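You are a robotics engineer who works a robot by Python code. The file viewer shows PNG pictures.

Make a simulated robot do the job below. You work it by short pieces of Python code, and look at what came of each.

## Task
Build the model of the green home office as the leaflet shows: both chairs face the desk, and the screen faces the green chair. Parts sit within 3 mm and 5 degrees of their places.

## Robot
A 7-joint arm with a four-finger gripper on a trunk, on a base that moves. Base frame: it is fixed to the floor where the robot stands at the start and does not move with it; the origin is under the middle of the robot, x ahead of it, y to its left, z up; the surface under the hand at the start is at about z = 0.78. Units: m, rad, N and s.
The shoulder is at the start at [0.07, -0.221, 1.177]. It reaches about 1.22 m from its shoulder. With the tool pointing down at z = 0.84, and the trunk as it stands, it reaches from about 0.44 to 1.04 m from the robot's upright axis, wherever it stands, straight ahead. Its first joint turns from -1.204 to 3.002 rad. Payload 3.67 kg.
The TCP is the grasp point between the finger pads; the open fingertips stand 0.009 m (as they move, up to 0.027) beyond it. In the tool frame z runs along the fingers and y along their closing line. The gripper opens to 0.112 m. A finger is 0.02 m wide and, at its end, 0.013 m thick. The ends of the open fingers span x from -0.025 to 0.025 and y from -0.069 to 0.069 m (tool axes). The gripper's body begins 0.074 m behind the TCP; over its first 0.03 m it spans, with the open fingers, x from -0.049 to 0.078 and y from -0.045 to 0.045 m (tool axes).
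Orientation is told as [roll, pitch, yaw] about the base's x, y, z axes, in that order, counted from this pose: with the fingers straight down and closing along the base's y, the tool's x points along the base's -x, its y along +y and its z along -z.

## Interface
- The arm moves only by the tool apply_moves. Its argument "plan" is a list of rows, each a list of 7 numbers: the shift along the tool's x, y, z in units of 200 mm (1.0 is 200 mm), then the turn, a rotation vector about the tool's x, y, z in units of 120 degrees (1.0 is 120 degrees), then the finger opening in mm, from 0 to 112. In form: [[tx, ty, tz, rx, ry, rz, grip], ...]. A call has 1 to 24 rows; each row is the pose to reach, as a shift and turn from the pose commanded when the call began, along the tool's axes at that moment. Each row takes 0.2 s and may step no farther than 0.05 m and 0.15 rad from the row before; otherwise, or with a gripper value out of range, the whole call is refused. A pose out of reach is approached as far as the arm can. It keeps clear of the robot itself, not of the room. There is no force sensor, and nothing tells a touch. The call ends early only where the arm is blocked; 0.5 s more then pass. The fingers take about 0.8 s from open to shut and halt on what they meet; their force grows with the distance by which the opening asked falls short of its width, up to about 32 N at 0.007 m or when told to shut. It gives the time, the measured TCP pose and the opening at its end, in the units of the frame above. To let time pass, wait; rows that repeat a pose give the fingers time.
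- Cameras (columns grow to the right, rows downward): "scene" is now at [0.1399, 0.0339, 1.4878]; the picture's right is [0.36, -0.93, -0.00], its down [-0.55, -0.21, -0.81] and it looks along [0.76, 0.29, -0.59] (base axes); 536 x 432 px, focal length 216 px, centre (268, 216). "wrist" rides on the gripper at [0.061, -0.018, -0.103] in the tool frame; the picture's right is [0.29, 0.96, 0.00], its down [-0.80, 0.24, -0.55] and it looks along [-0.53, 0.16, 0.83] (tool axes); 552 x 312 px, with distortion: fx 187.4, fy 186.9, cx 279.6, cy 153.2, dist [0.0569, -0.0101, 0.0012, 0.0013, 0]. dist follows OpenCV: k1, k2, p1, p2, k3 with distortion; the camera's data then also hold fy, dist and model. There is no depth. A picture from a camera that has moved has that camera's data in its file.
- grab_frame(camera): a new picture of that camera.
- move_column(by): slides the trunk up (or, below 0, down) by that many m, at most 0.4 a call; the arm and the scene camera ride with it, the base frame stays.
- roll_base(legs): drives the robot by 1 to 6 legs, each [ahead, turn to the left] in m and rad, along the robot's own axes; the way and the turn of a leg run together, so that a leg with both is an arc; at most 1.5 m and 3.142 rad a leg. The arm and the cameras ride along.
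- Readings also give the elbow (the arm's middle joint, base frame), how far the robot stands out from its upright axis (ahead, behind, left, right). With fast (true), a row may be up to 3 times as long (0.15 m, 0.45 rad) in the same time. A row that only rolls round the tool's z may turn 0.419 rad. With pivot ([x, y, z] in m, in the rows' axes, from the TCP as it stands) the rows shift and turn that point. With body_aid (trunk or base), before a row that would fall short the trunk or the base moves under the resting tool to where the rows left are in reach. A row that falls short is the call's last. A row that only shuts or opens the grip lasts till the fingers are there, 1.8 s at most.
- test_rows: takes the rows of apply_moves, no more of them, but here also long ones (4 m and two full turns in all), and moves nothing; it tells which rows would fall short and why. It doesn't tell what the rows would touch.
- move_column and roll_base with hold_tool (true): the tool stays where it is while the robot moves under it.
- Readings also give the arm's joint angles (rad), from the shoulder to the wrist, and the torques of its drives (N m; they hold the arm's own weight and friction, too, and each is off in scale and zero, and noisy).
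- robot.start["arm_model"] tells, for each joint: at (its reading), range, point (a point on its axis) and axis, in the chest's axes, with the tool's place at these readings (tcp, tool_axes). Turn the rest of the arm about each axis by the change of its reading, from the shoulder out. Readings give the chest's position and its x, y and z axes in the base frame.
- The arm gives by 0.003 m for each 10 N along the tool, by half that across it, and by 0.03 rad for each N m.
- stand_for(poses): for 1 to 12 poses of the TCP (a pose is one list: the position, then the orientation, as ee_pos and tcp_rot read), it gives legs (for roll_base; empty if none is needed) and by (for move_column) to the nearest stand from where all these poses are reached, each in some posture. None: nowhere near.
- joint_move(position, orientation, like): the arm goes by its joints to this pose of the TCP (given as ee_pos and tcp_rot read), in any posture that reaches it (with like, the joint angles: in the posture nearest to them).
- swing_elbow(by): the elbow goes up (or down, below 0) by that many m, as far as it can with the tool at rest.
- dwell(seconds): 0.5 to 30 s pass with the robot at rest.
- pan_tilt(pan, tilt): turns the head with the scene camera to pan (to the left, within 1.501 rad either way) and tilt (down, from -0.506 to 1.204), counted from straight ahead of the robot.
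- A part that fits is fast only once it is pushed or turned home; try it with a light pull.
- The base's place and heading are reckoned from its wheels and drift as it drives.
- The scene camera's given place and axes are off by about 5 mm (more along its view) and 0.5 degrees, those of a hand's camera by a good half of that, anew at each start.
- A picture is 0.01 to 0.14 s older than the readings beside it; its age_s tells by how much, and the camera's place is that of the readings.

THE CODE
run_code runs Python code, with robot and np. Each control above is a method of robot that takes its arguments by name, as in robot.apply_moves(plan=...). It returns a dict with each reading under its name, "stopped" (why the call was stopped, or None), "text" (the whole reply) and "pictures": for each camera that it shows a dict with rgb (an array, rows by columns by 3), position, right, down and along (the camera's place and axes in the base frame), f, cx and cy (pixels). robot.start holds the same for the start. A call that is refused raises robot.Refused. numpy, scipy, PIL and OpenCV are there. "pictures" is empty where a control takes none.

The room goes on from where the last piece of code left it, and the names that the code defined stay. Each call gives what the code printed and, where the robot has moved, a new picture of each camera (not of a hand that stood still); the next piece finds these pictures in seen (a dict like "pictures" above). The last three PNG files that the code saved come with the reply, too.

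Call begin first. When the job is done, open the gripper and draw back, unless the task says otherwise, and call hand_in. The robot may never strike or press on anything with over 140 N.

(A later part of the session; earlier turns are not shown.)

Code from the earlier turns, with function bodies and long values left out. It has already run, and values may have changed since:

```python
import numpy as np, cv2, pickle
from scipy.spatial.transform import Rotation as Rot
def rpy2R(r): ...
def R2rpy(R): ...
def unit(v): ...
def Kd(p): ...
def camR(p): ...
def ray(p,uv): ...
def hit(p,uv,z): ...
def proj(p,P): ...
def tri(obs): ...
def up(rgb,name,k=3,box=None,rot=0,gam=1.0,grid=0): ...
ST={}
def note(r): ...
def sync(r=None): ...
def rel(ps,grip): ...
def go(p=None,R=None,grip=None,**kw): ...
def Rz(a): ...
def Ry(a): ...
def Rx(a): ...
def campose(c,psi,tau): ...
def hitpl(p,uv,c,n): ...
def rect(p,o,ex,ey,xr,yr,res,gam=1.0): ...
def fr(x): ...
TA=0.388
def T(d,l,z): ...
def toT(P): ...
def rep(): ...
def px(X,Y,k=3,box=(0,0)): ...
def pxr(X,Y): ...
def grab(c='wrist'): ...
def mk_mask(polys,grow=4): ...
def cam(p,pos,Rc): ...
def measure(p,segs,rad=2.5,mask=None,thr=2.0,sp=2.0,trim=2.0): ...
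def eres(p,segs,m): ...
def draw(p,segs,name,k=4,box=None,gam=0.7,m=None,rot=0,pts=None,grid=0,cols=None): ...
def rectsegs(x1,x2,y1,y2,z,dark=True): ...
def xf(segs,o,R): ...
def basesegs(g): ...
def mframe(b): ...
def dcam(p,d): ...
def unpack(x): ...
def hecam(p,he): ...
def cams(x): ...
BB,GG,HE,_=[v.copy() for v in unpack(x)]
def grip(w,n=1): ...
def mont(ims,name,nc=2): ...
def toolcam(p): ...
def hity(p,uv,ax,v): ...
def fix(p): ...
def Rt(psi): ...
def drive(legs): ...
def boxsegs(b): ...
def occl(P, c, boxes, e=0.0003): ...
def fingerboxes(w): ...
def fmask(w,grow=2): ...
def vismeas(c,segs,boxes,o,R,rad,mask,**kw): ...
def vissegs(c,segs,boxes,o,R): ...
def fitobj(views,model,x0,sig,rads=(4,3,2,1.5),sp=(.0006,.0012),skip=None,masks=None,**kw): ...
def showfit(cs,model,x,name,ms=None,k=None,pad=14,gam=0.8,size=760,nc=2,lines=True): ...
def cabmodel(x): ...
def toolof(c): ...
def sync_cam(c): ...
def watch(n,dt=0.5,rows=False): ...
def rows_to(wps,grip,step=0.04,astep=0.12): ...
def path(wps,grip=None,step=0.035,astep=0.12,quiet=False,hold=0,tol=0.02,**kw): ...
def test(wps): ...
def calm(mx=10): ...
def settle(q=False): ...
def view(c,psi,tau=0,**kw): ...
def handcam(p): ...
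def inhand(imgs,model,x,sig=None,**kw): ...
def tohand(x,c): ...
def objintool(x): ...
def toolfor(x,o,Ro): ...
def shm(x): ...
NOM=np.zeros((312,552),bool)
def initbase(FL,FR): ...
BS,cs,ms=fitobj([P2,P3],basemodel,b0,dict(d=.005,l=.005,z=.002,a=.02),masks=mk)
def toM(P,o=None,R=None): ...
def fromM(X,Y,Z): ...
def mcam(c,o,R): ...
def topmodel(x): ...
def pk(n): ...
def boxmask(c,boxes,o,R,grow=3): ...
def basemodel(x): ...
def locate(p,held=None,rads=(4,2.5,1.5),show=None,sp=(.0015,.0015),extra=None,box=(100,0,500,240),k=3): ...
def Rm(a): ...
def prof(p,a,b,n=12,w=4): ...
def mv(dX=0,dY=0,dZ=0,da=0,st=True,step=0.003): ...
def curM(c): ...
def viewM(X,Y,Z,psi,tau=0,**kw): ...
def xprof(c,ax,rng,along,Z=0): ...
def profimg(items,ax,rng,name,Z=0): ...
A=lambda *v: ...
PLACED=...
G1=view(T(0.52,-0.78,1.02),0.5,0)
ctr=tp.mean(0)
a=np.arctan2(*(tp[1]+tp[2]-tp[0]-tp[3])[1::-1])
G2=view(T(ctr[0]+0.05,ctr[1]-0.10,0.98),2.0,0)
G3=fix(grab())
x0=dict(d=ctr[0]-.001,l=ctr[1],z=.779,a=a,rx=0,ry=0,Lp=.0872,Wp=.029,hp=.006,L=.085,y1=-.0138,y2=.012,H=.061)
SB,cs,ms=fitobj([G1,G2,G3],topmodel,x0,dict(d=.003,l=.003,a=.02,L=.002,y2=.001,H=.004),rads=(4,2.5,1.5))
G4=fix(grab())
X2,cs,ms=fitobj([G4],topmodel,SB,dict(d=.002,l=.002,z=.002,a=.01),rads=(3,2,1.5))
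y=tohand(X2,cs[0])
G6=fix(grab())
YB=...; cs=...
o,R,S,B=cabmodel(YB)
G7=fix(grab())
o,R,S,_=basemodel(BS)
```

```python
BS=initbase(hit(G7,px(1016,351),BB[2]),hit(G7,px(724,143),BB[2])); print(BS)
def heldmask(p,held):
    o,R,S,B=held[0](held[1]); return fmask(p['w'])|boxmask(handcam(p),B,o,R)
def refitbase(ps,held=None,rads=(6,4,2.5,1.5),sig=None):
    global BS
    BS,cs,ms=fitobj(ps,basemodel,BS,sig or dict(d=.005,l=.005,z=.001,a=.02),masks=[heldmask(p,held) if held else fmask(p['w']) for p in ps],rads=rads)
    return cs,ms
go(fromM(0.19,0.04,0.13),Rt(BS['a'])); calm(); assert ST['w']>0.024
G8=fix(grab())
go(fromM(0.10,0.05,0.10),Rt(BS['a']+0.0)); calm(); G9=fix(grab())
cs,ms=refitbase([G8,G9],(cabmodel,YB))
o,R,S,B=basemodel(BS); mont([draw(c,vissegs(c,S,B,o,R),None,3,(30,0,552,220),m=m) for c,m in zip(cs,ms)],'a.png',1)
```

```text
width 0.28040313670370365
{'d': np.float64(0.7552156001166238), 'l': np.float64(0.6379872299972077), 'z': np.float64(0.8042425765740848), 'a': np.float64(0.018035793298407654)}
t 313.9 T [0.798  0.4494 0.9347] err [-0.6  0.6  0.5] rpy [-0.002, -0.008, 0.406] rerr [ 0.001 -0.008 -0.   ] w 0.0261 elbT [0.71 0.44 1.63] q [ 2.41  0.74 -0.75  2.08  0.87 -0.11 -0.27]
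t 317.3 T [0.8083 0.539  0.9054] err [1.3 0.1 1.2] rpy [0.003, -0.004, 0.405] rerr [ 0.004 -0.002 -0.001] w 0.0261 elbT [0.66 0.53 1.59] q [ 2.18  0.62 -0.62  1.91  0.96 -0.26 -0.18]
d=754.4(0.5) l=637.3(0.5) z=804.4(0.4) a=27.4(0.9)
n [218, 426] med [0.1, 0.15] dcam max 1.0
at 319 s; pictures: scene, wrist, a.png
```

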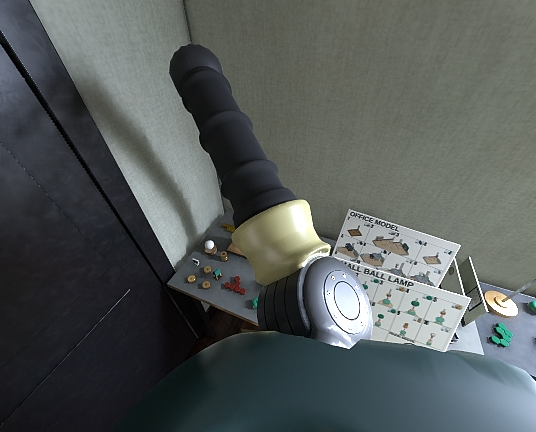

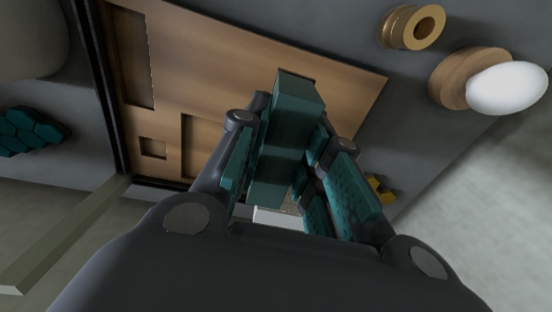

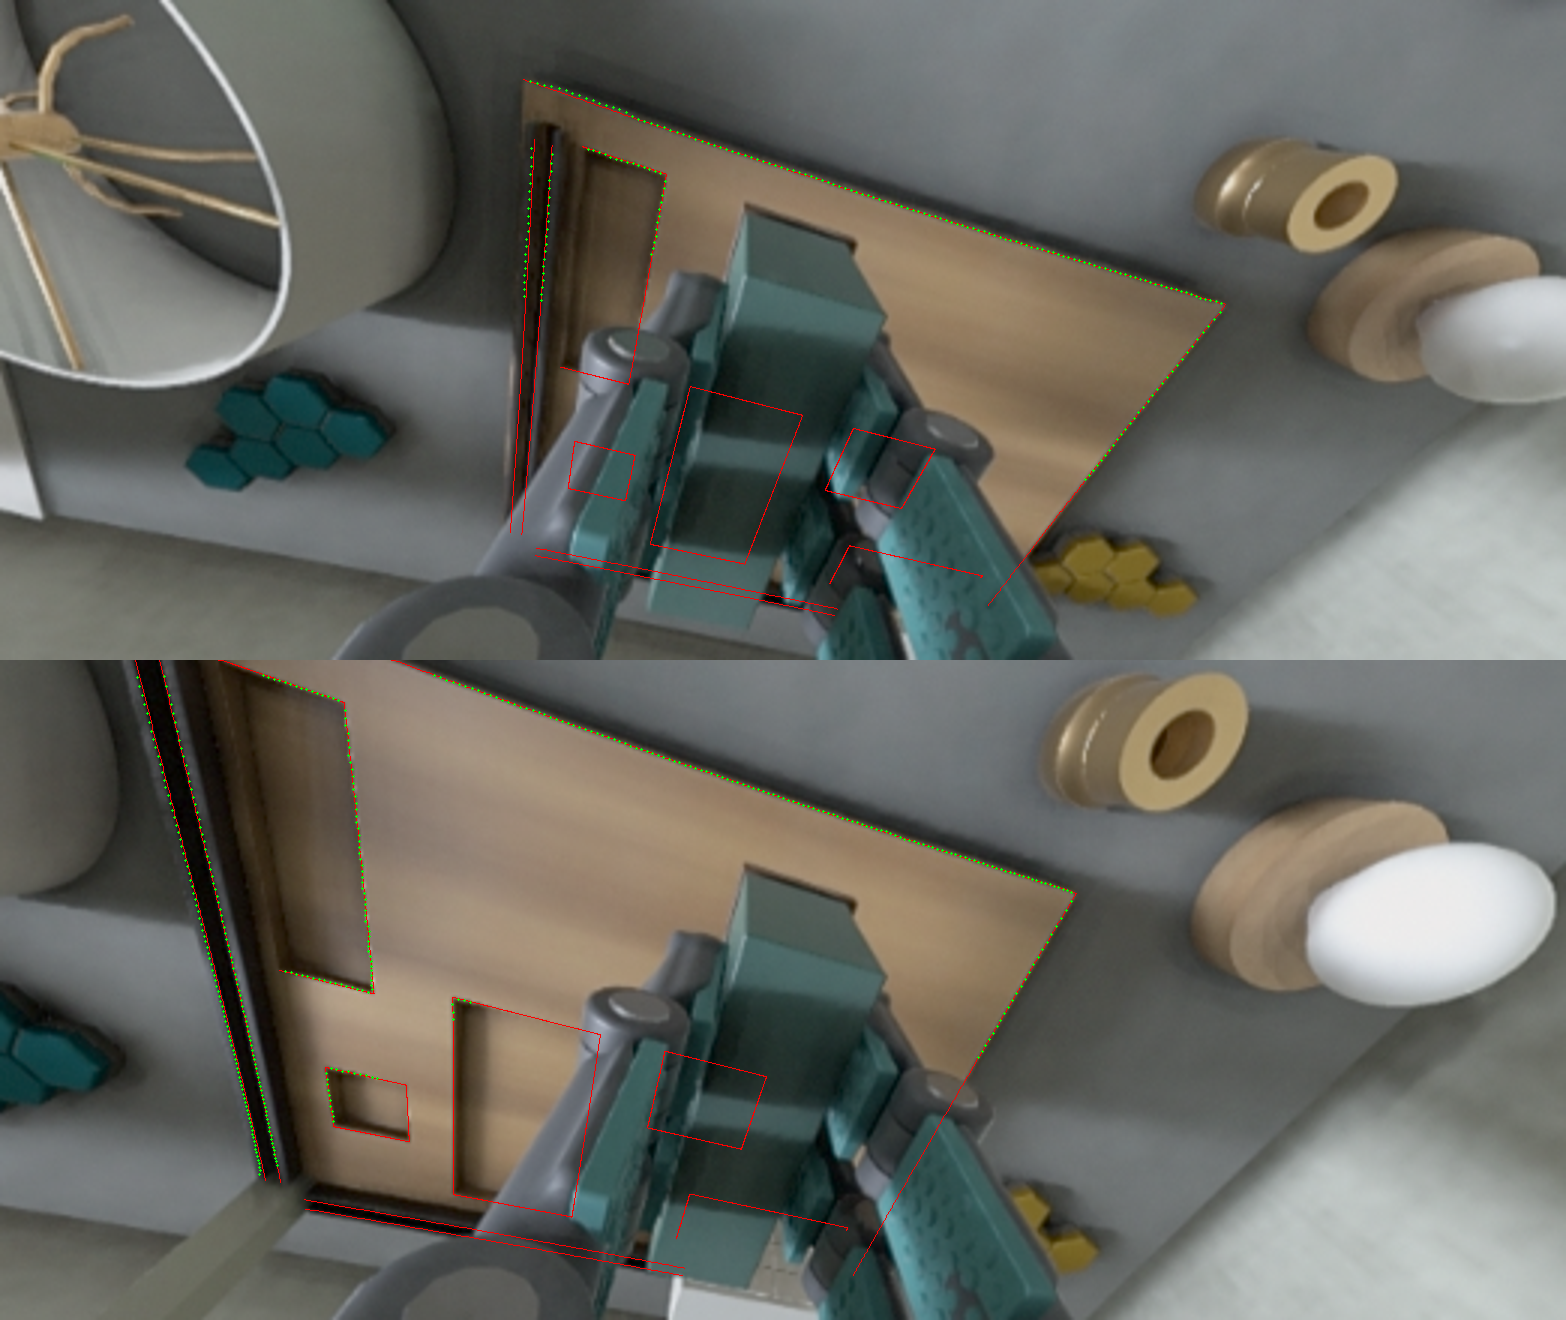

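```python
sync_cam(cs[1])
cx,cy=pk('side'); print(cx,cy)
p,R=toolfor(YB,fromM(cx,cy,0.035),Rm(np.pi/2)); go(p,R,step=0.02,quiet=True)
p,R=toolfor(YB,fromM(cx,cy,0.013),Rm(np.pi/2)); go(p,R,step=0.01); settle()
G10=fix(grab()); c=locate(G10,(cabmodel,YB),show='a.png',box=(200,30,500,210),k=5)
```

```text
resync mm [0.6 0.3 1. ] [ 0.0031 -0.001  -0.0008]
0.24473572527125564 0.058306699968391607
t 323.1 T [0.8144 0.3917 0.8698] err [ 1.2 -1.   0.4] rpy [-0.006, -0.006, 0.416] rerr [-0.004 -0.005  0.003] w 0.0261 elbT [0.79 0.37 1.57] q [ 2.46  0.96 -0.78  2.05  0.82  0.03 -0.39]
t 327.1 T [0.8143 0.3917 0.87  ] err [ 1.1 -0.9  0.6] rpy [-0.006, -0.006, 0.416] rerr [-0.004 -0.005  0.003] w 0.0261 elbT [0.79 0.37 1.57] q [ 2.46  0.96 -0.78  2.05  0.82  0.03 -0.39]

n [231] med [0.18] dcam max 0.5
held part in model: mm [246.43  58.94  14.03] ypr [ 1.5724 -0.0034 -0.0057]
at 327 s; pictures: scene, wrist, a.png
```

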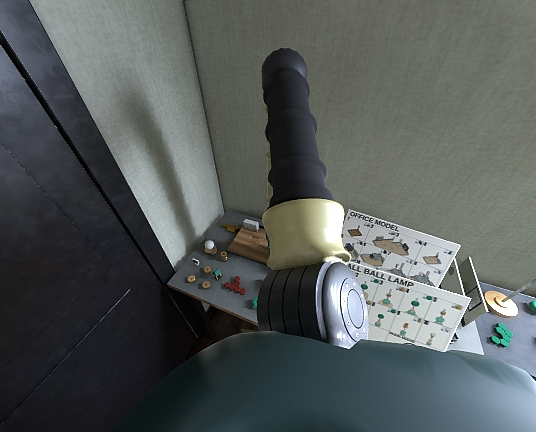

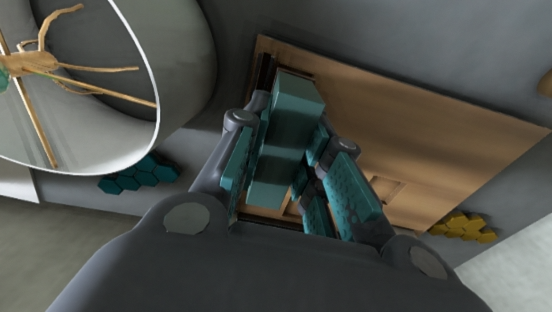

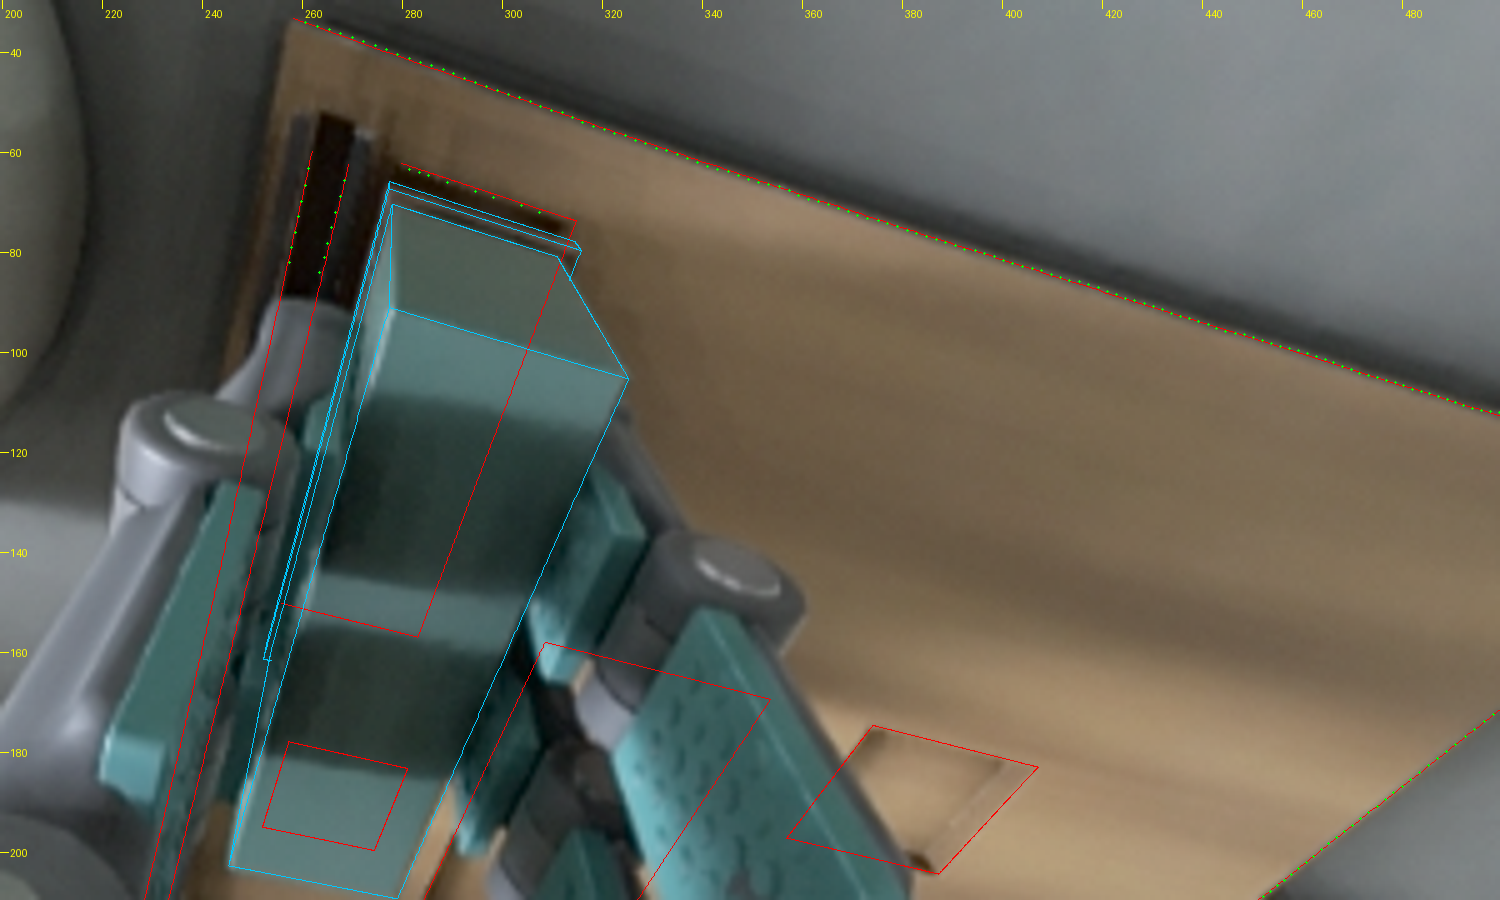

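```python
def servo(c,held,X,Y,Z,yaw,show='a.png',box=(245,40,335,120),k=10,st=True,**kw):
    sync_cam(c); p,R=toolfor(held[1],fromM(X,Y,Z),Rm(yaw)); go(p,R,step=0.004,quiet=True)
    calm(); rep()
    g=fix(grab()); ST['img']=g
    return locate(g,held,show=show,box=box,k=k,**kw)
HB=(cabmodel,YB)
c=servo(c,HB,cx,cy,0.003,np.pi/2)
```

```text
resync mm [ 0.5 -1.4  1. ] [-0.0038 -0.0054  0.0016]
t 330.3 T [0.8133 0.3945 0.8584] err [ 0.1  1.9 -1. ] rpy [0.004, 0.0, 0.416] rerr [0.003 0.004 0.003] w 0.0261 elbT [0.8  0.37 1.56] q [ 2.45  0.99 -0.76  2.03  0.82  0.04 -0.39]

n [223] med [0.2] dcam max 0.4
held part in model: mm [243.56  58.21   1.57] ypr [1.5729 0.0017 0.0033]
at 330 s; pictures: scene, wrist, a.png
```

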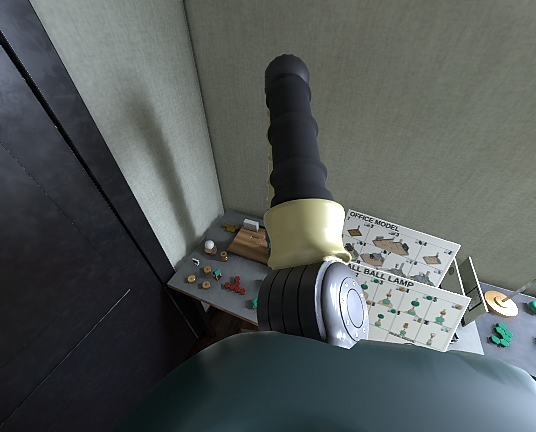

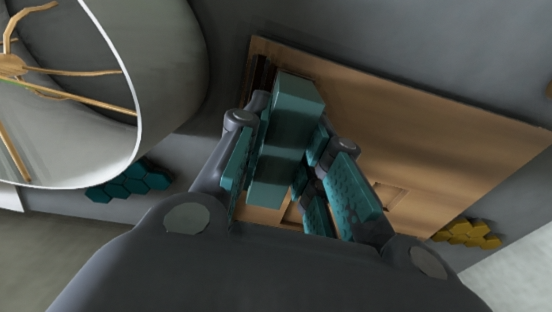

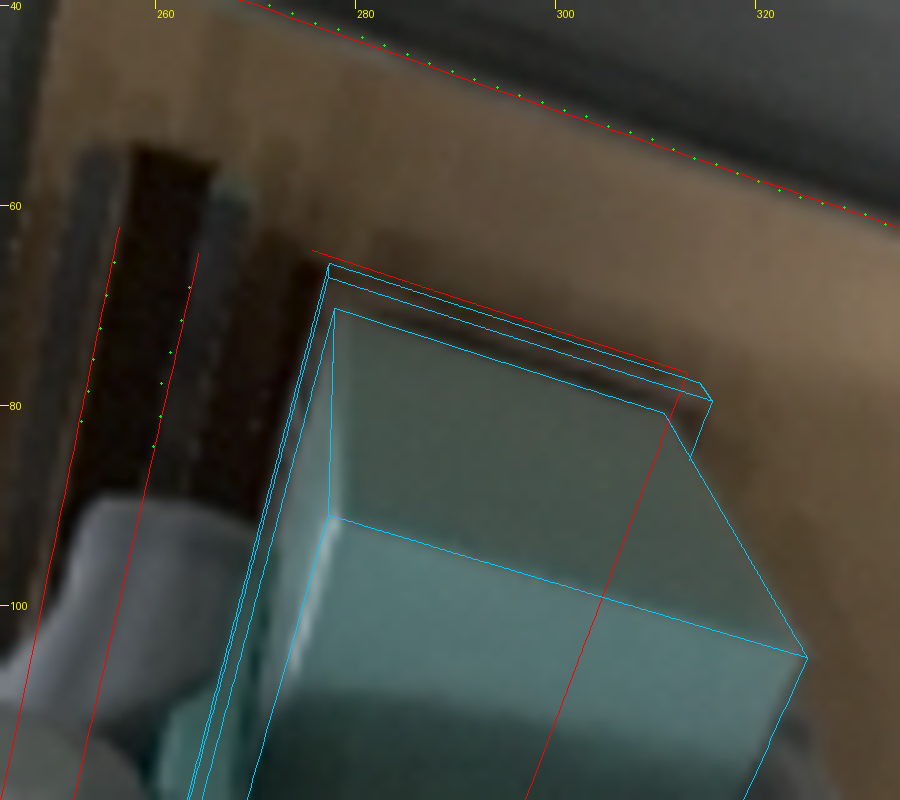

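```python
def heldpose(c,held):
    tp,tR=toolof(c); ot,Rto=objintool(held[1]); return toM(tp+tR@ot)*1000, Rot.from_matrix(Rm(0).T@tR@Rto).as_euler('ZYX')
def look(held,**kw):
    g=fix(grab()); ST['img']=g
    kw.setdefault('show','a.png');kw.setdefault('box',(245,40,335,120));kw.setdefault('k',10)
    return locate(g,held,**kw)
def align(c,held,X,Y,Z,yaw,tol=0.35,n=4,**kw):
    for i in range(n):
        P,e=heldpose(c,held); d=np.array([X,Y,Z])*1000-P; da=(yaw-e[0]+np.pi)%(2*np.pi)-np.pi
        if np.abs(d[:2]).max()<tol and abs(da)<0.006 and abs(d[2])<1.2: print('aligned'); return c
        mv(*d,da if abs(da)>0.003 else 0); c=look(held,**kw)
    return c
c=align(c,HB,cx,cy+.0002,0.002,np.pi/2)
P,e=heldpose(c,HB)
if np.abs(P[:2]-np.array([cx,cy+.0002])*1000).max()<0.5:
    mv(0,0,-P[2]-2.5); print(ST['r']['joint torques']); c=look(HB)
```

```text
t 332.6 T [0.8121 0.3921 0.8585] err [-1.5  0.6 -1.3] rpy [0.004, 0.0, 0.416] rerr [0.003 0.004 0.003] w 0.0261 elbT [0.8  0.36 1.56] q [ 2.46  0.99 -0.76  2.03  0.81  0.04 -0.39]

n [220] med [0.2] dcam max 0.6
held part in model: mm [245.17  58.49   2.66] ypr [1.5726 0.0018 0.0031]
t 334.6 T [0.8121 0.3921 0.8585] err [-1.5  0.2 -0.7] rpy [0.004, 0.0, 0.416] rerr [0.003 0.004 0.003] w 0.0261 elbT [0.8  0.36 1.56] q [ 2.46  0.99 -0.76  2.03  0.81  0.04 -0.39]

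n [220] med [0.18] dcam max 0.6
held part in model: mm [245.17  58.53   2.65] ypr [1.5728 0.0018 0.0032]
t 336.7 T [0.813  0.3928 0.8572] err [-0.6  0.5 -1.3] rpy [0.004, 0.0, 0.416] rerr [0.003 0.004 0.003] w 0.0261 elbT [0.8  0.37 1.56] q [ 2.45  0.99 -0.76  2.03  0.81  0.04 -0.39]

n [220] med [0.22] dcam max 0.5
held part in model: mm [244.47  57.92   1.91] ypr [1.5726 0.0022 0.0022]
t 338.8 T [0.8136 0.3928 0.8583] err [-0.6  0.7 -0.3] rpy [0.004, 0.0, 0.416] rerr [0.003 0.004 0.003] w 0.0261 elbT [0.8  0.37 1.56] q [ 2.45  0.99 -0.76  2.03  0.81  0.04 -0.39]

n [222] med [0.16] dcam max 0.3
held part in model: mm [244.27  58.57   1.83] ypr [1.5723 0.0018 0.0027]
t 342.1 T [0.8133 0.3932 0.8531] err [-0.8  1.1 -1.2] rpy [0.001, -0.002, 0.415] rerr [0.001 0.001 0.002] w 0.0261 elbT [0.8  0.37 1.56] q [ 2.44  1.   -0.75  2.03  0.81  0.04 -0.39]
[17.99, -35.0, 1.63, -1.62, 0.15, -0.04, 0.01]

n [213] med [0.13] dcam max 0.4
held part in model: mm [244.98  58.29  -2.72] ypr [ 1.5717  0.0003 -0.0006]
at 342 s; pictures: scene, wrist, a.png
```

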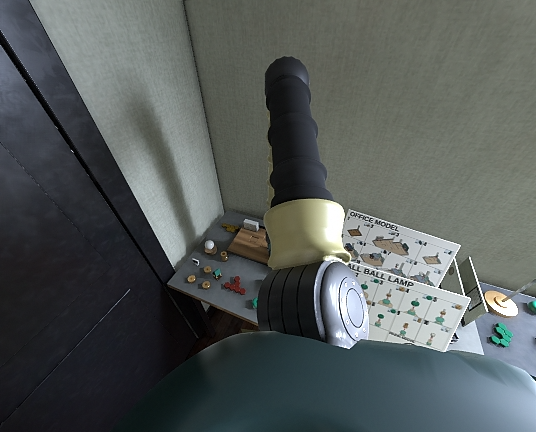

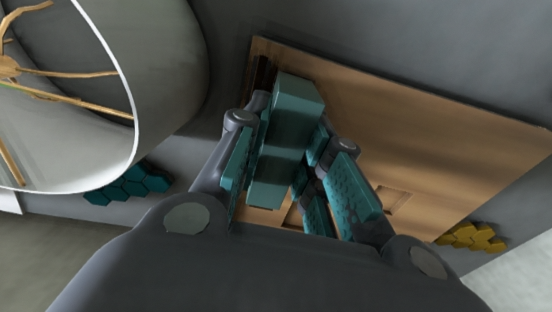

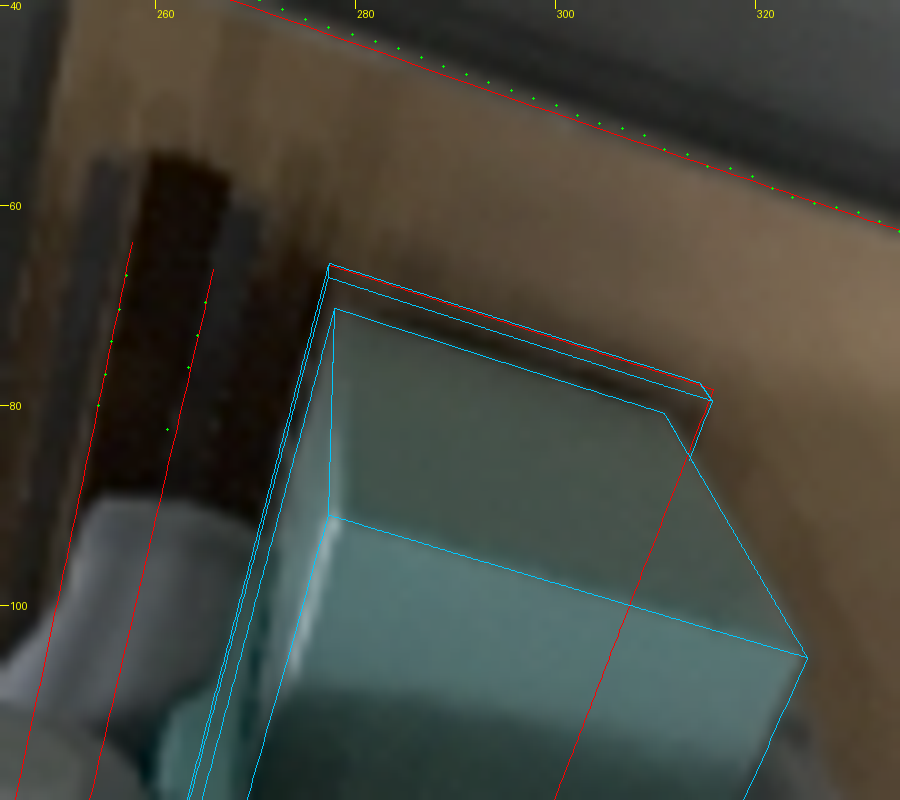

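```python
for dz in (-3,-2.5):
    mv(0,0,dz); print(ST['r']['joint torques']); c=look(HB,box=(235,40,345,215),k=5)
```

```text
t 344.3 T [0.8128 0.3927 0.8533] err [-1.4  0.6  2. ] rpy [-0.001, 0.0, 0.415] rerr [-0.002  0.002  0.002] w 0.0261 elbT [0.8  0.37 1.55] q [ 2.43  1.   -0.74  2.02  0.81  0.04 -0.39]
[19.64, -35.06, 2.68, -3.44, 0.3, 0.11, -0.01]

n [214] med [0.12] dcam max 0.6
held part in model: mm [245.    58.39  -4.29] ypr [ 1.5713  0.0017 -0.0023]
t 346.6 T [0.8131 0.3929 0.8484] err [-1.1  0.8 -0.4] rpy [-0.002, -0.002, 0.415] rerr [-0.002 -0.     0.002] w 0.0261 elbT [0.8  0.37 1.55] q [ 2.43  1.   -0.74  2.02  0.81  0.04 -0.39]
[19.22, -34.75, 3.61, -3.14, 0.23, 0.0, 0.09]

n [213] med [0.14] dcam max 0.6
held part in model: mm [244.97  58.    -7.27] ypr [ 1.5719  0.0007 -0.0017]
at 347 s; pictures: scene, wrist, a.png
```

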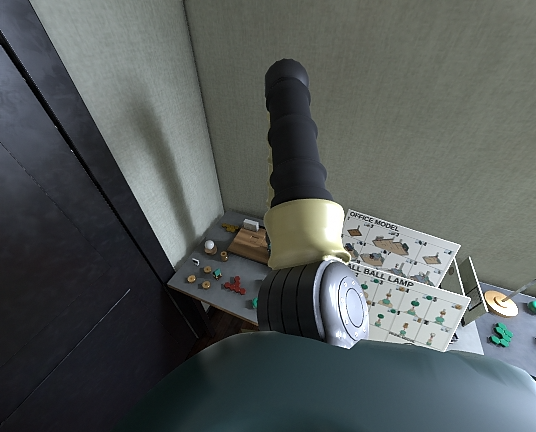

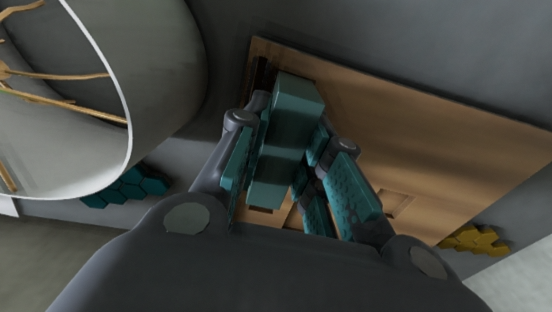

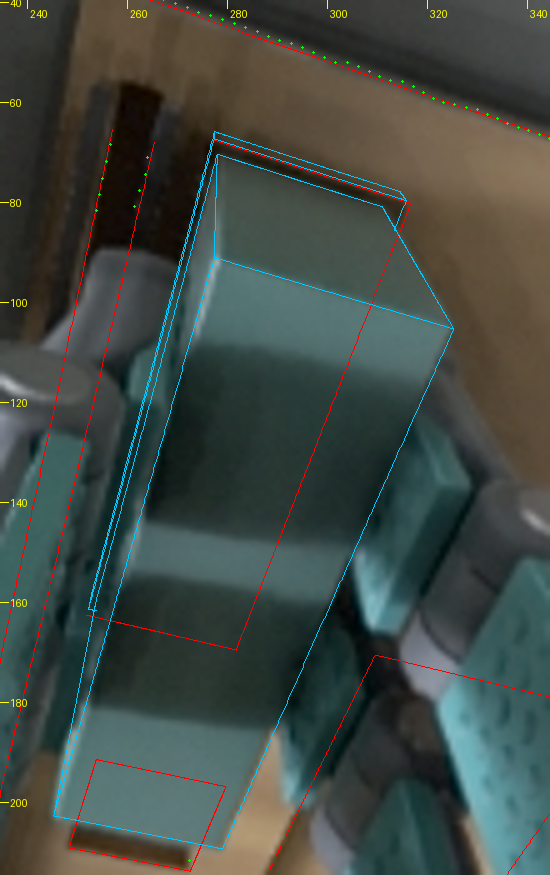

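```python
mv(0,0,-2.5); print(ST['r']['joint torques']); c=look(HB,show=None)
mv(0,0,2.0)
for w in (30,42): grip(w)
calm()
go(ST['cp']+[0,0,0.075],step=0.015); grip(70); calm()
PLACED.append([cx-.015,cx+.015,cy-.044,cy+.044,0,.054])
Q2=fix(grab()); c=locate(Q2)
def verify(c,y,model,X,Y,Z,yaw,sig=None,name='a.png',full=None):
    x0=dict(y); x0['d'],x0['l'],x0['z']=toT(fromM(X,Y,Z)); x0.update(a=BS['a']+yaw-np.pi/2,rx=0,ry=0)
    cs=c if isinstance(c,list) else [c]
    X3,cs,ms=fitobj(cs,model,x0,sig or dict(d=.002,l=.002,z=.002,a=.01),sp=(1e-6,1e-6))
    print('in model',np.round(toM(T(X3['d'],X3['l'],X3['z']))*1000,1),'want',np.round(np.array([X,Y,Z])*1000,1),'dyaw',round(X3['a']-x0['a'],4),X3['rx'],X3['ry'])
    showfit(cs,full or model,X3,name,ms,pad=25); return X3
verify(c,YB,topmodel,cx,cy,-.0065,np.pi/2);
```

```text
t 349.0 T [0.813  0.3928 0.8483] err [-1.1  0.7  2. ] rpy [-0.002, -0.002, 0.413] rerr [-0.002 -0.    -0.   ] w 0.0261 elbT [0.8  0.37 1.55] q [ 2.43  1.01 -0.74  2.02  0.81  0.05 -0.39]
[18.34, -31.33, 3.79, -0.7, 0.23, -0.57, -0.02]

n [212] med [0.27] dcam max 0.5
held part in model: mm [244.99  57.94  -7.18] ypr [ 1.5708  0.0005 -0.0005]
t 351.3 T [0.8131 0.3929 0.8484] err [-1.1  0.8  0.1] rpy [0.0, -0.001, 0.415] rerr [-0.001  0.002  0.002] w 0.0261 elbT [0.8  0.37 1.55] q [ 2.43  1.   -0.74  2.02  0.81  0.05 -0.39]
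grip 30 -> 0.0296 None
grip 42 -> 0.0415 None
t 356.4 T [0.813  0.3917 0.9218] err [-1.1 -0.4 -1.5] rpy [0.006, 0.004, 0.413] rerr [ 0.003  0.009 -0.   ] w 0.0415 elbT [0.76 0.38 1.62] q [ 2.54  0.86 -0.87  2.1   0.81 -0.05 -0.36]
grip 70 -> 0.0696 None

n [400] med [0.13] dcam max 0.8
d=817.8(0.1) l=392.4(0.1) z=806.2(0.4) a=34.5(2.8)
n [115] med [0.13] dcam max 0.0
in model [246.5  56.7   1.8] want [244.7  58.3  -6.5] dyaw 0.0071 0 0
at 359 s; pictures: scene, wrist, a.png
```

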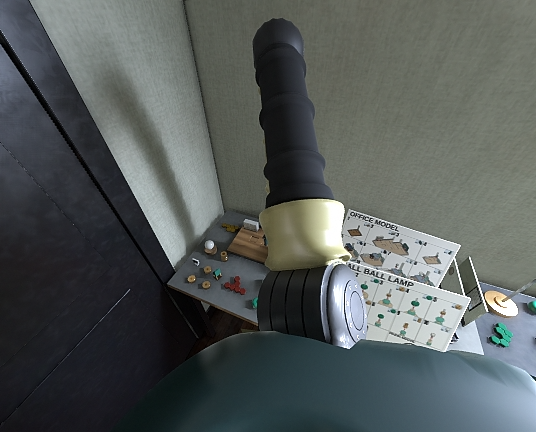

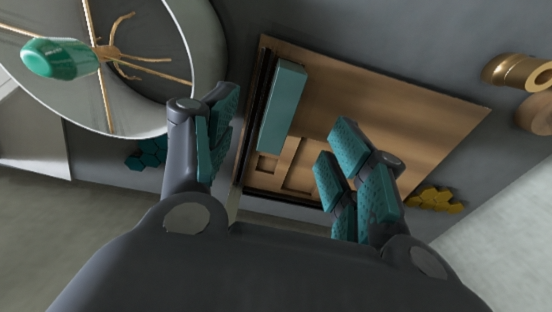

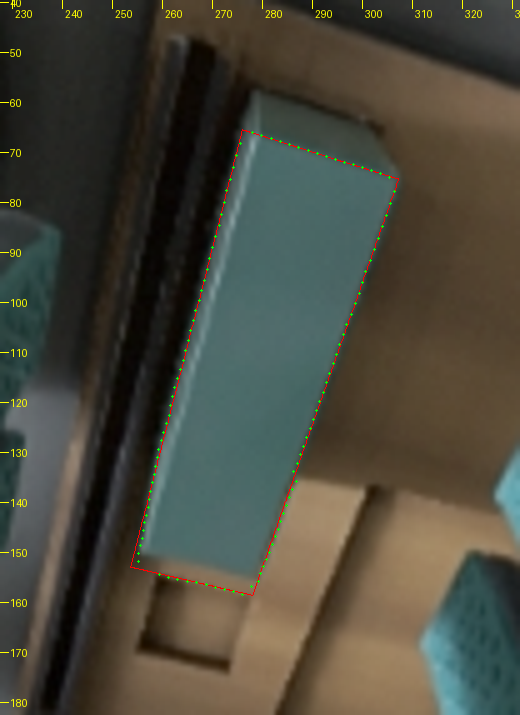

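```python
grip(112)
go(fromM(0.15,0.05,0.13),None)
Q3=viewM(0.10,0.07,0.19,-1.3); c3=locate(Q3)
verify([c,c3],YB,topmodel,cx,cy,-.007,np.pi/2,sig=dict(d=.001,l=.001,z=.001,a=.005),full=cabmodel)
go(ST['cp']+[0,0,0.04],None)
C1=view(T(0.54,0.60,0.97),0.0,-5)
up(C1,'b.png',3,gam=.7,grid=20)
```

```text
grip 112 -> 0.1118 None
t 361.2 T [0.8071 0.4902 0.9335] err [-1.3  1.4 -0.9] rpy [0.006, -0.002, 0.412] rerr [ 0.005  0.003 -0.001] w 0.1118 elbT [0.68 0.49 1.62] q [ 2.32  0.66 -0.71  2.01  0.93 -0.21 -0.26]
t 367.6 T [0.8451 0.4792 0.892 ] err [-0.3  0.8  0.6] rpy [-0.003, 0.003, -1.182] rerr [ 0.002  0.004 -0.004] w 0.1118 elbT [0.64 0.56 1.54] q [ 2.05  0.57 -0.75  1.91  1.37 -0.45  1.  ]

n [478] med [0.12] dcam max 1.1
d=819.1(0.1) l=394.1(0.1) z=797.2(0.1) a=31.0(2.4)
n [111, 79] med [0.35, 0.08] dcam max 0.0
in model [244.9  58.1  -7.2] want [244.7  58.3  -7. ] dyaw 0.0036 0 0
t 369.2 T [0.8462 0.4797 0.9315] err [0.8 1.4 0.1] rpy [-0.003, 0.003, -1.182] rerr [ 0.002  0.004 -0.004] w 0.1118 elbT [0.62 0.57 1.57] q [ 2.09  0.52 -0.82  1.95  1.33 -0.51  1.05]
t 375.2 T [0.5961 0.5997 0.861 ] err [ 1.7  0.  -0.8] rpy [-0.02, 0.083, 0.092] rerr [ 0.005 -0.    -0.002] w 0.1118 elbT [0.62 0.57 1.56] q [ 2.09  0.56 -0.25  2.04  1.27 -0.03  0.03]
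at 375 s; pictures: scene, wrist, a.png, b.png
```

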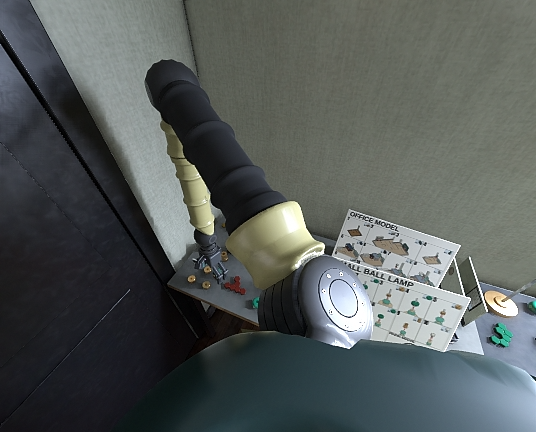

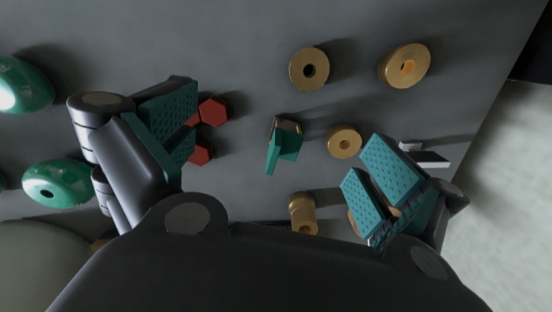

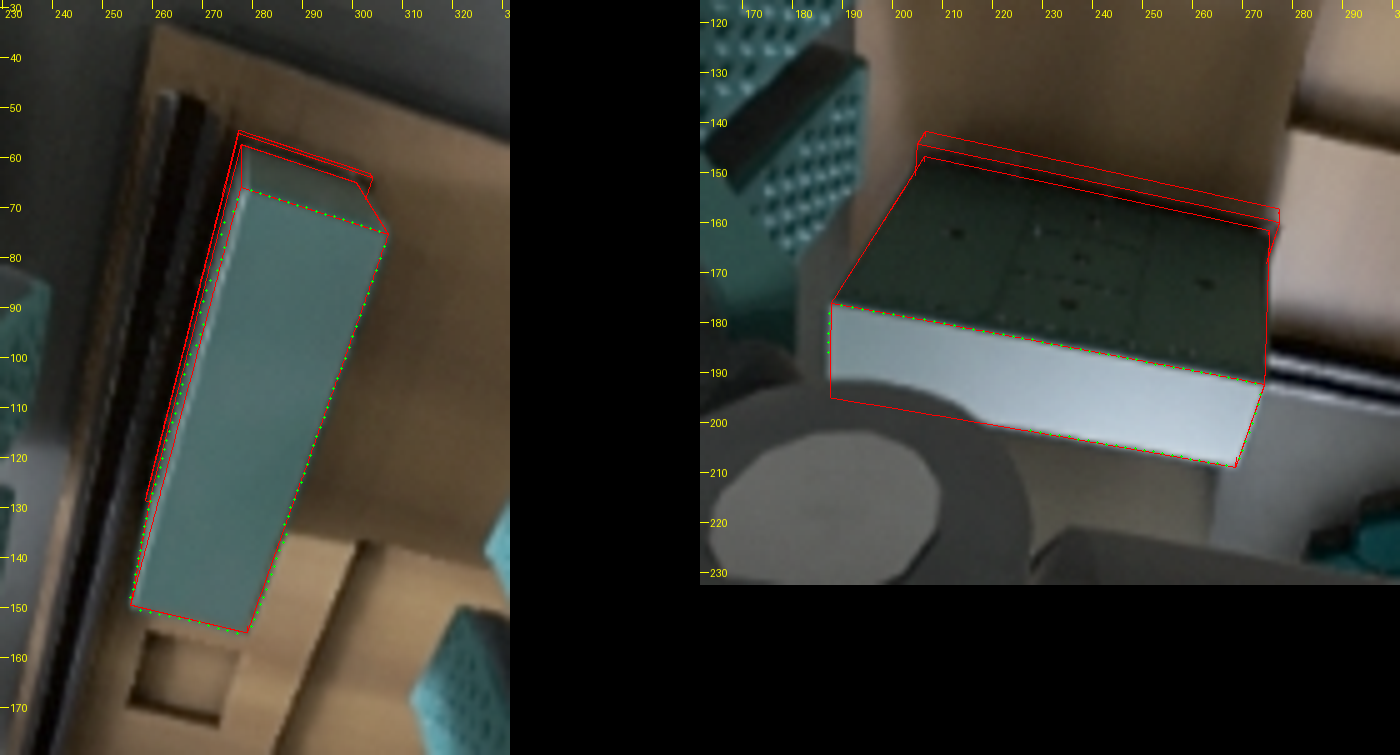

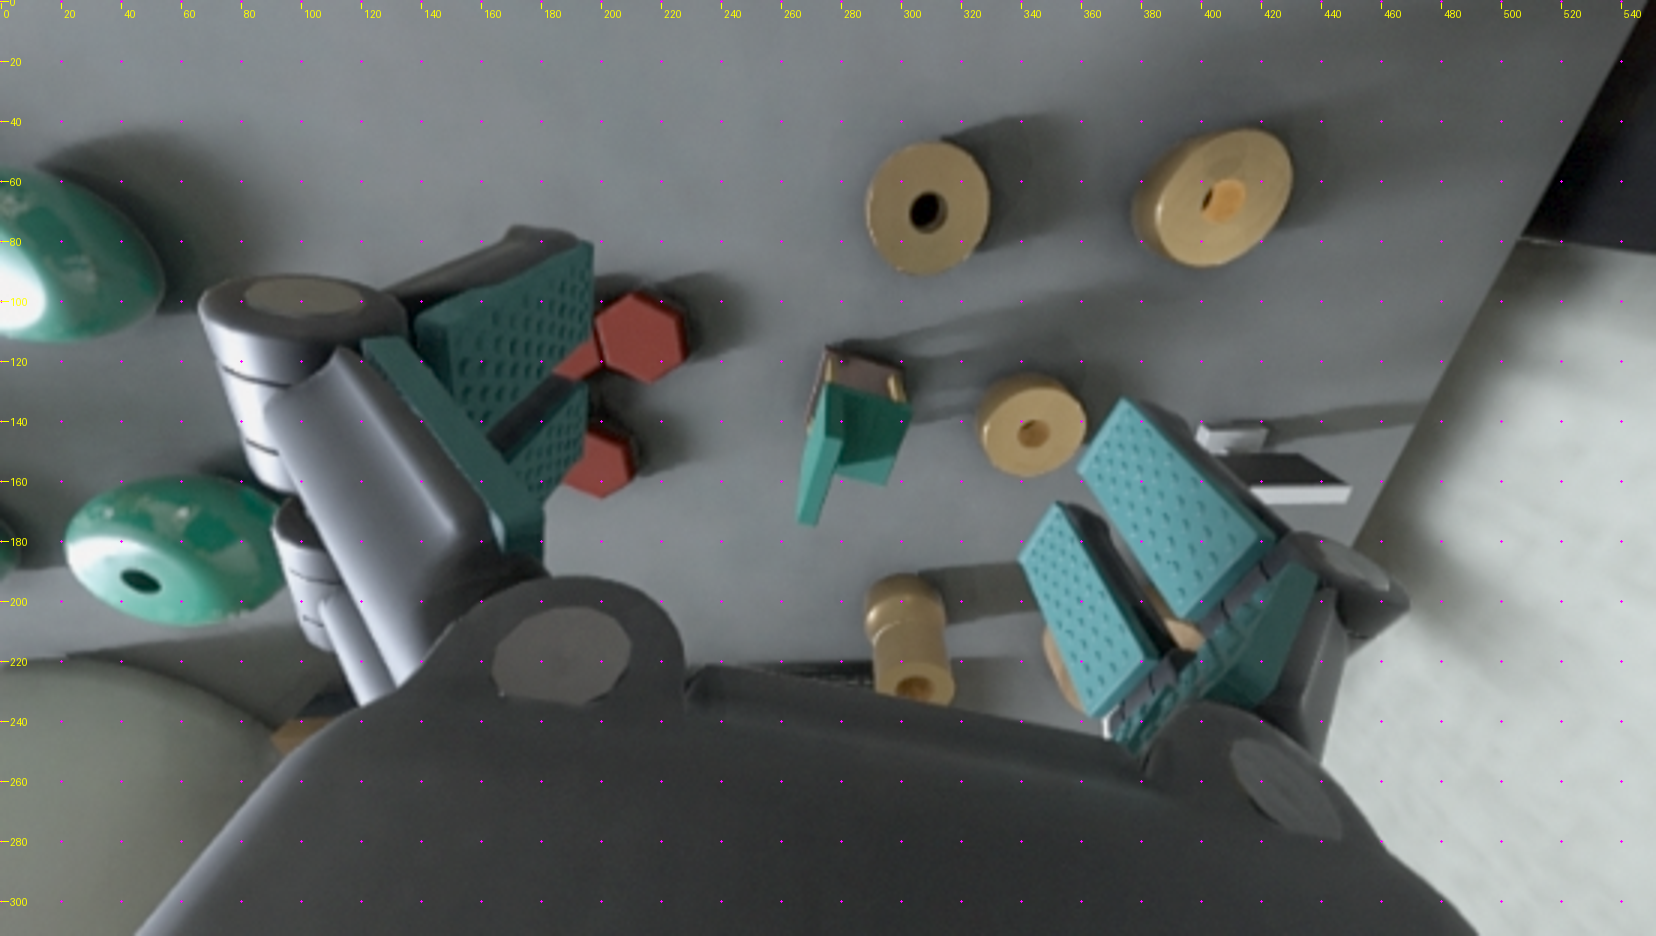

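```python
go(ST['cp']+[0,0,0.03],None)
C2=view(T(0.59,0.68,0.99),-1.1,-5)
C3=view(T(0.60,0.49,0.99),1.3,-5)
Pc=hit(C1,px(855,385),0.785); print(toT(Pc))
def crops(views,P,name,r=35,k=11,gam=.7,nc=2):
    ims=[]
    for v in views:
        u=proj(v,P); ims.append(draw(v,[],None,k,(int(u[0])-r,int(u[1])-r,int(u[0])+r,int(u[1])+r),gam=gam,grid=5 if k>9 else 10))
    mont(ims,name,nc)
crops([C1,C2,C3],Pc+[0,0,0.03],'a.png',r=38,k=10)
```

```text
t 376.9 T [0.5941 0.601  0.892 ] err [-0.2  1.4  0.2] rpy [-0.02, 0.083, 0.092] rerr [ 0.005 -0.    -0.002] w 0.1118 elbT [0.58 0.58 1.59] q [ 2.14  0.47 -0.32  2.08  1.27 -0.11  0.08]
t 382.7 T [0.6142 0.6321 0.8841] err [-0.1  0.7  2.3] rpy [-0.027, 0.088, -1.007] rerr [ 0.003  0.004 -0.001] w 0.1118 elbT [0.72 0.48 1.55] q [ 2.21  0.82 -0.12  2.03  1.4   0.27  0.84]
t 391.7 T [0.6146 0.5435 0.8818] err [-0.3  1.2 -0. ] rpy [-0.02, 0.082, 1.394] rerr [ 0.002  0.005 -0.   ] w 0.1118 elbT [0.74 0.46 1.56] q [ 2.26  0.85 -0.19  2.13  1.51  0.36 -1.69]
[0.6106 0.605  0.785 ]
at 392 s; pictures: scene, wrist, a.png
```

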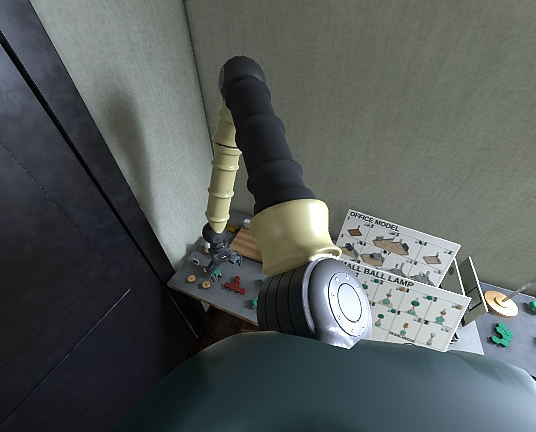

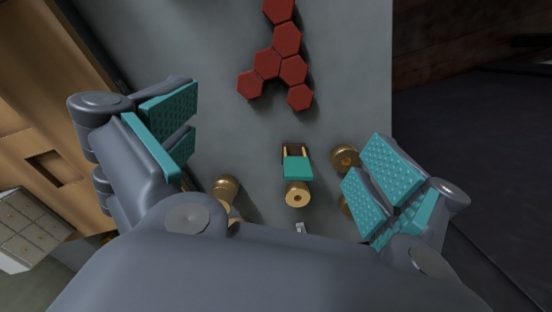

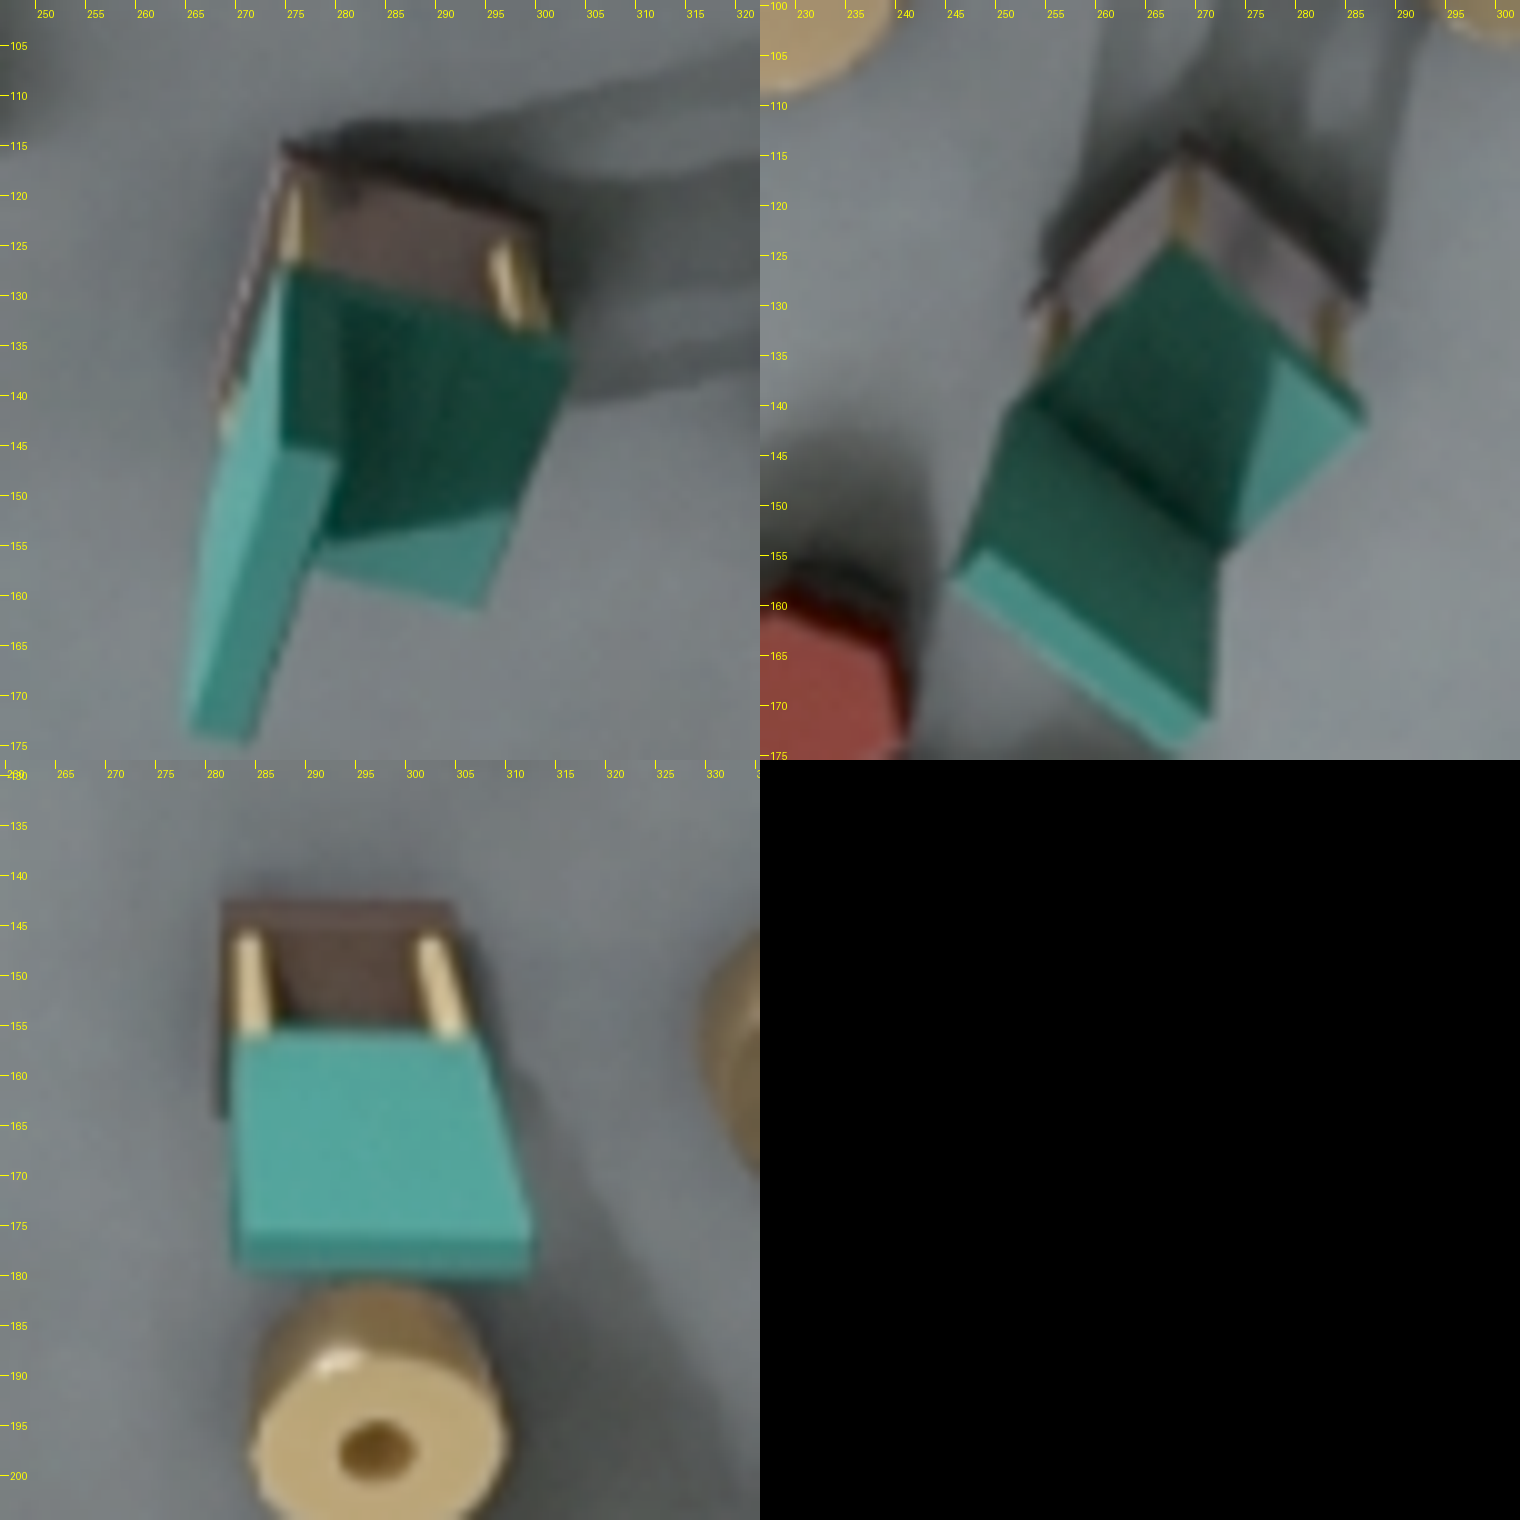

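```python
K={'bk+b':[(C1,(274.5,145)),(C3,(313,176.5)),(C2,(245.3,157.3))],'bk+f':[(C1,(280.3,146.3)),(C3,(312.5,180.5)),(C2,(249,154))],
'bk-b':[(C1,(265,173.8)),(C3,(283,176)),(C2,(268,175))],'bk-f':[(C1,(271.3,175)),(C3,(283,180)),(C2,(271.5,171.3))],
'st+f':[(C1,(303.5,136.3)),(C2,(268,124.5))],'st-f':[(C1,(294.5,161.5)),(C2,(287.3,142))],'bkbot+':[(C1,(274.5,126.5)),(C3,(307,156.3))],
'pl+b':[(C1,(274.5,116.5)),(C2,(253,131))],'pl+f':[(C1,(301,123.5)),(C2,(269,115.5))],'plbot+b':[(C1,(274.7,114.3)),(C3,(304.7,142.7))]}
PP={}
for k,v in K.items():
    PP[k],e=tri(v); print(k,toT(PP[k]),np.abs(e).max())
v=toT(PP['bk+b']+PP['bk+f']+PP['st+f']-PP['bk-b']-PP['bk-f']-PP['st-f']); a=np.arctan2(v[1],v[0])-np.pi/2; print(a)
o=(PP['pl+b']+PP['pl+f'])/2-Rz(TA+a)@[0,.014,0]; o[2]=.779; print(toT(o))
for k in PP: print(k,np.round((PP[k]-o)@Rz(TA+a)*1000,1))
```

```text
bk+b [0.5983 0.5959 0.8496] 0.5
bk+f [0.5997 0.6002 0.8494] 0.5
bk-b [0.624  0.588  0.8492] 0.4
bk-f [0.6253 0.5928 0.8488] 0.2
st+f [0.6067 0.6208 0.8165] 0.0
st-f [0.6318 0.6134 0.8182] 0.2
bkbot+ [0.5984 0.5952 0.8131] 0.1
pl+b [0.5978 0.595  0.7864] 0.2
pl+f [0.6057 0.6212 0.7877] 0.5
plbot+b [0.597  0.5948 0.7811] 0.3
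1.2810703386877624
[0.6151 0.6041 0.779 ]
bk+b [-12.6  13.8  70.6]
bk+f [-8.1 13.7 70.4]
bk-b [-12.9 -13.1  70.2]
bk-f [ -8.  -13.   69.8]
st+f [13.6 12.9 37.5]
st-f [ 13.7 -13.4  39.2]
bkbot+ [-13.3  13.5  34.1]
pl+b [-13.7  14.    7.4]
pl+f [13.7 14.   8.7]
plbot+b [-14.1  14.7   2.1]
at 392 s; pictures: none, as the robot has not moved
```

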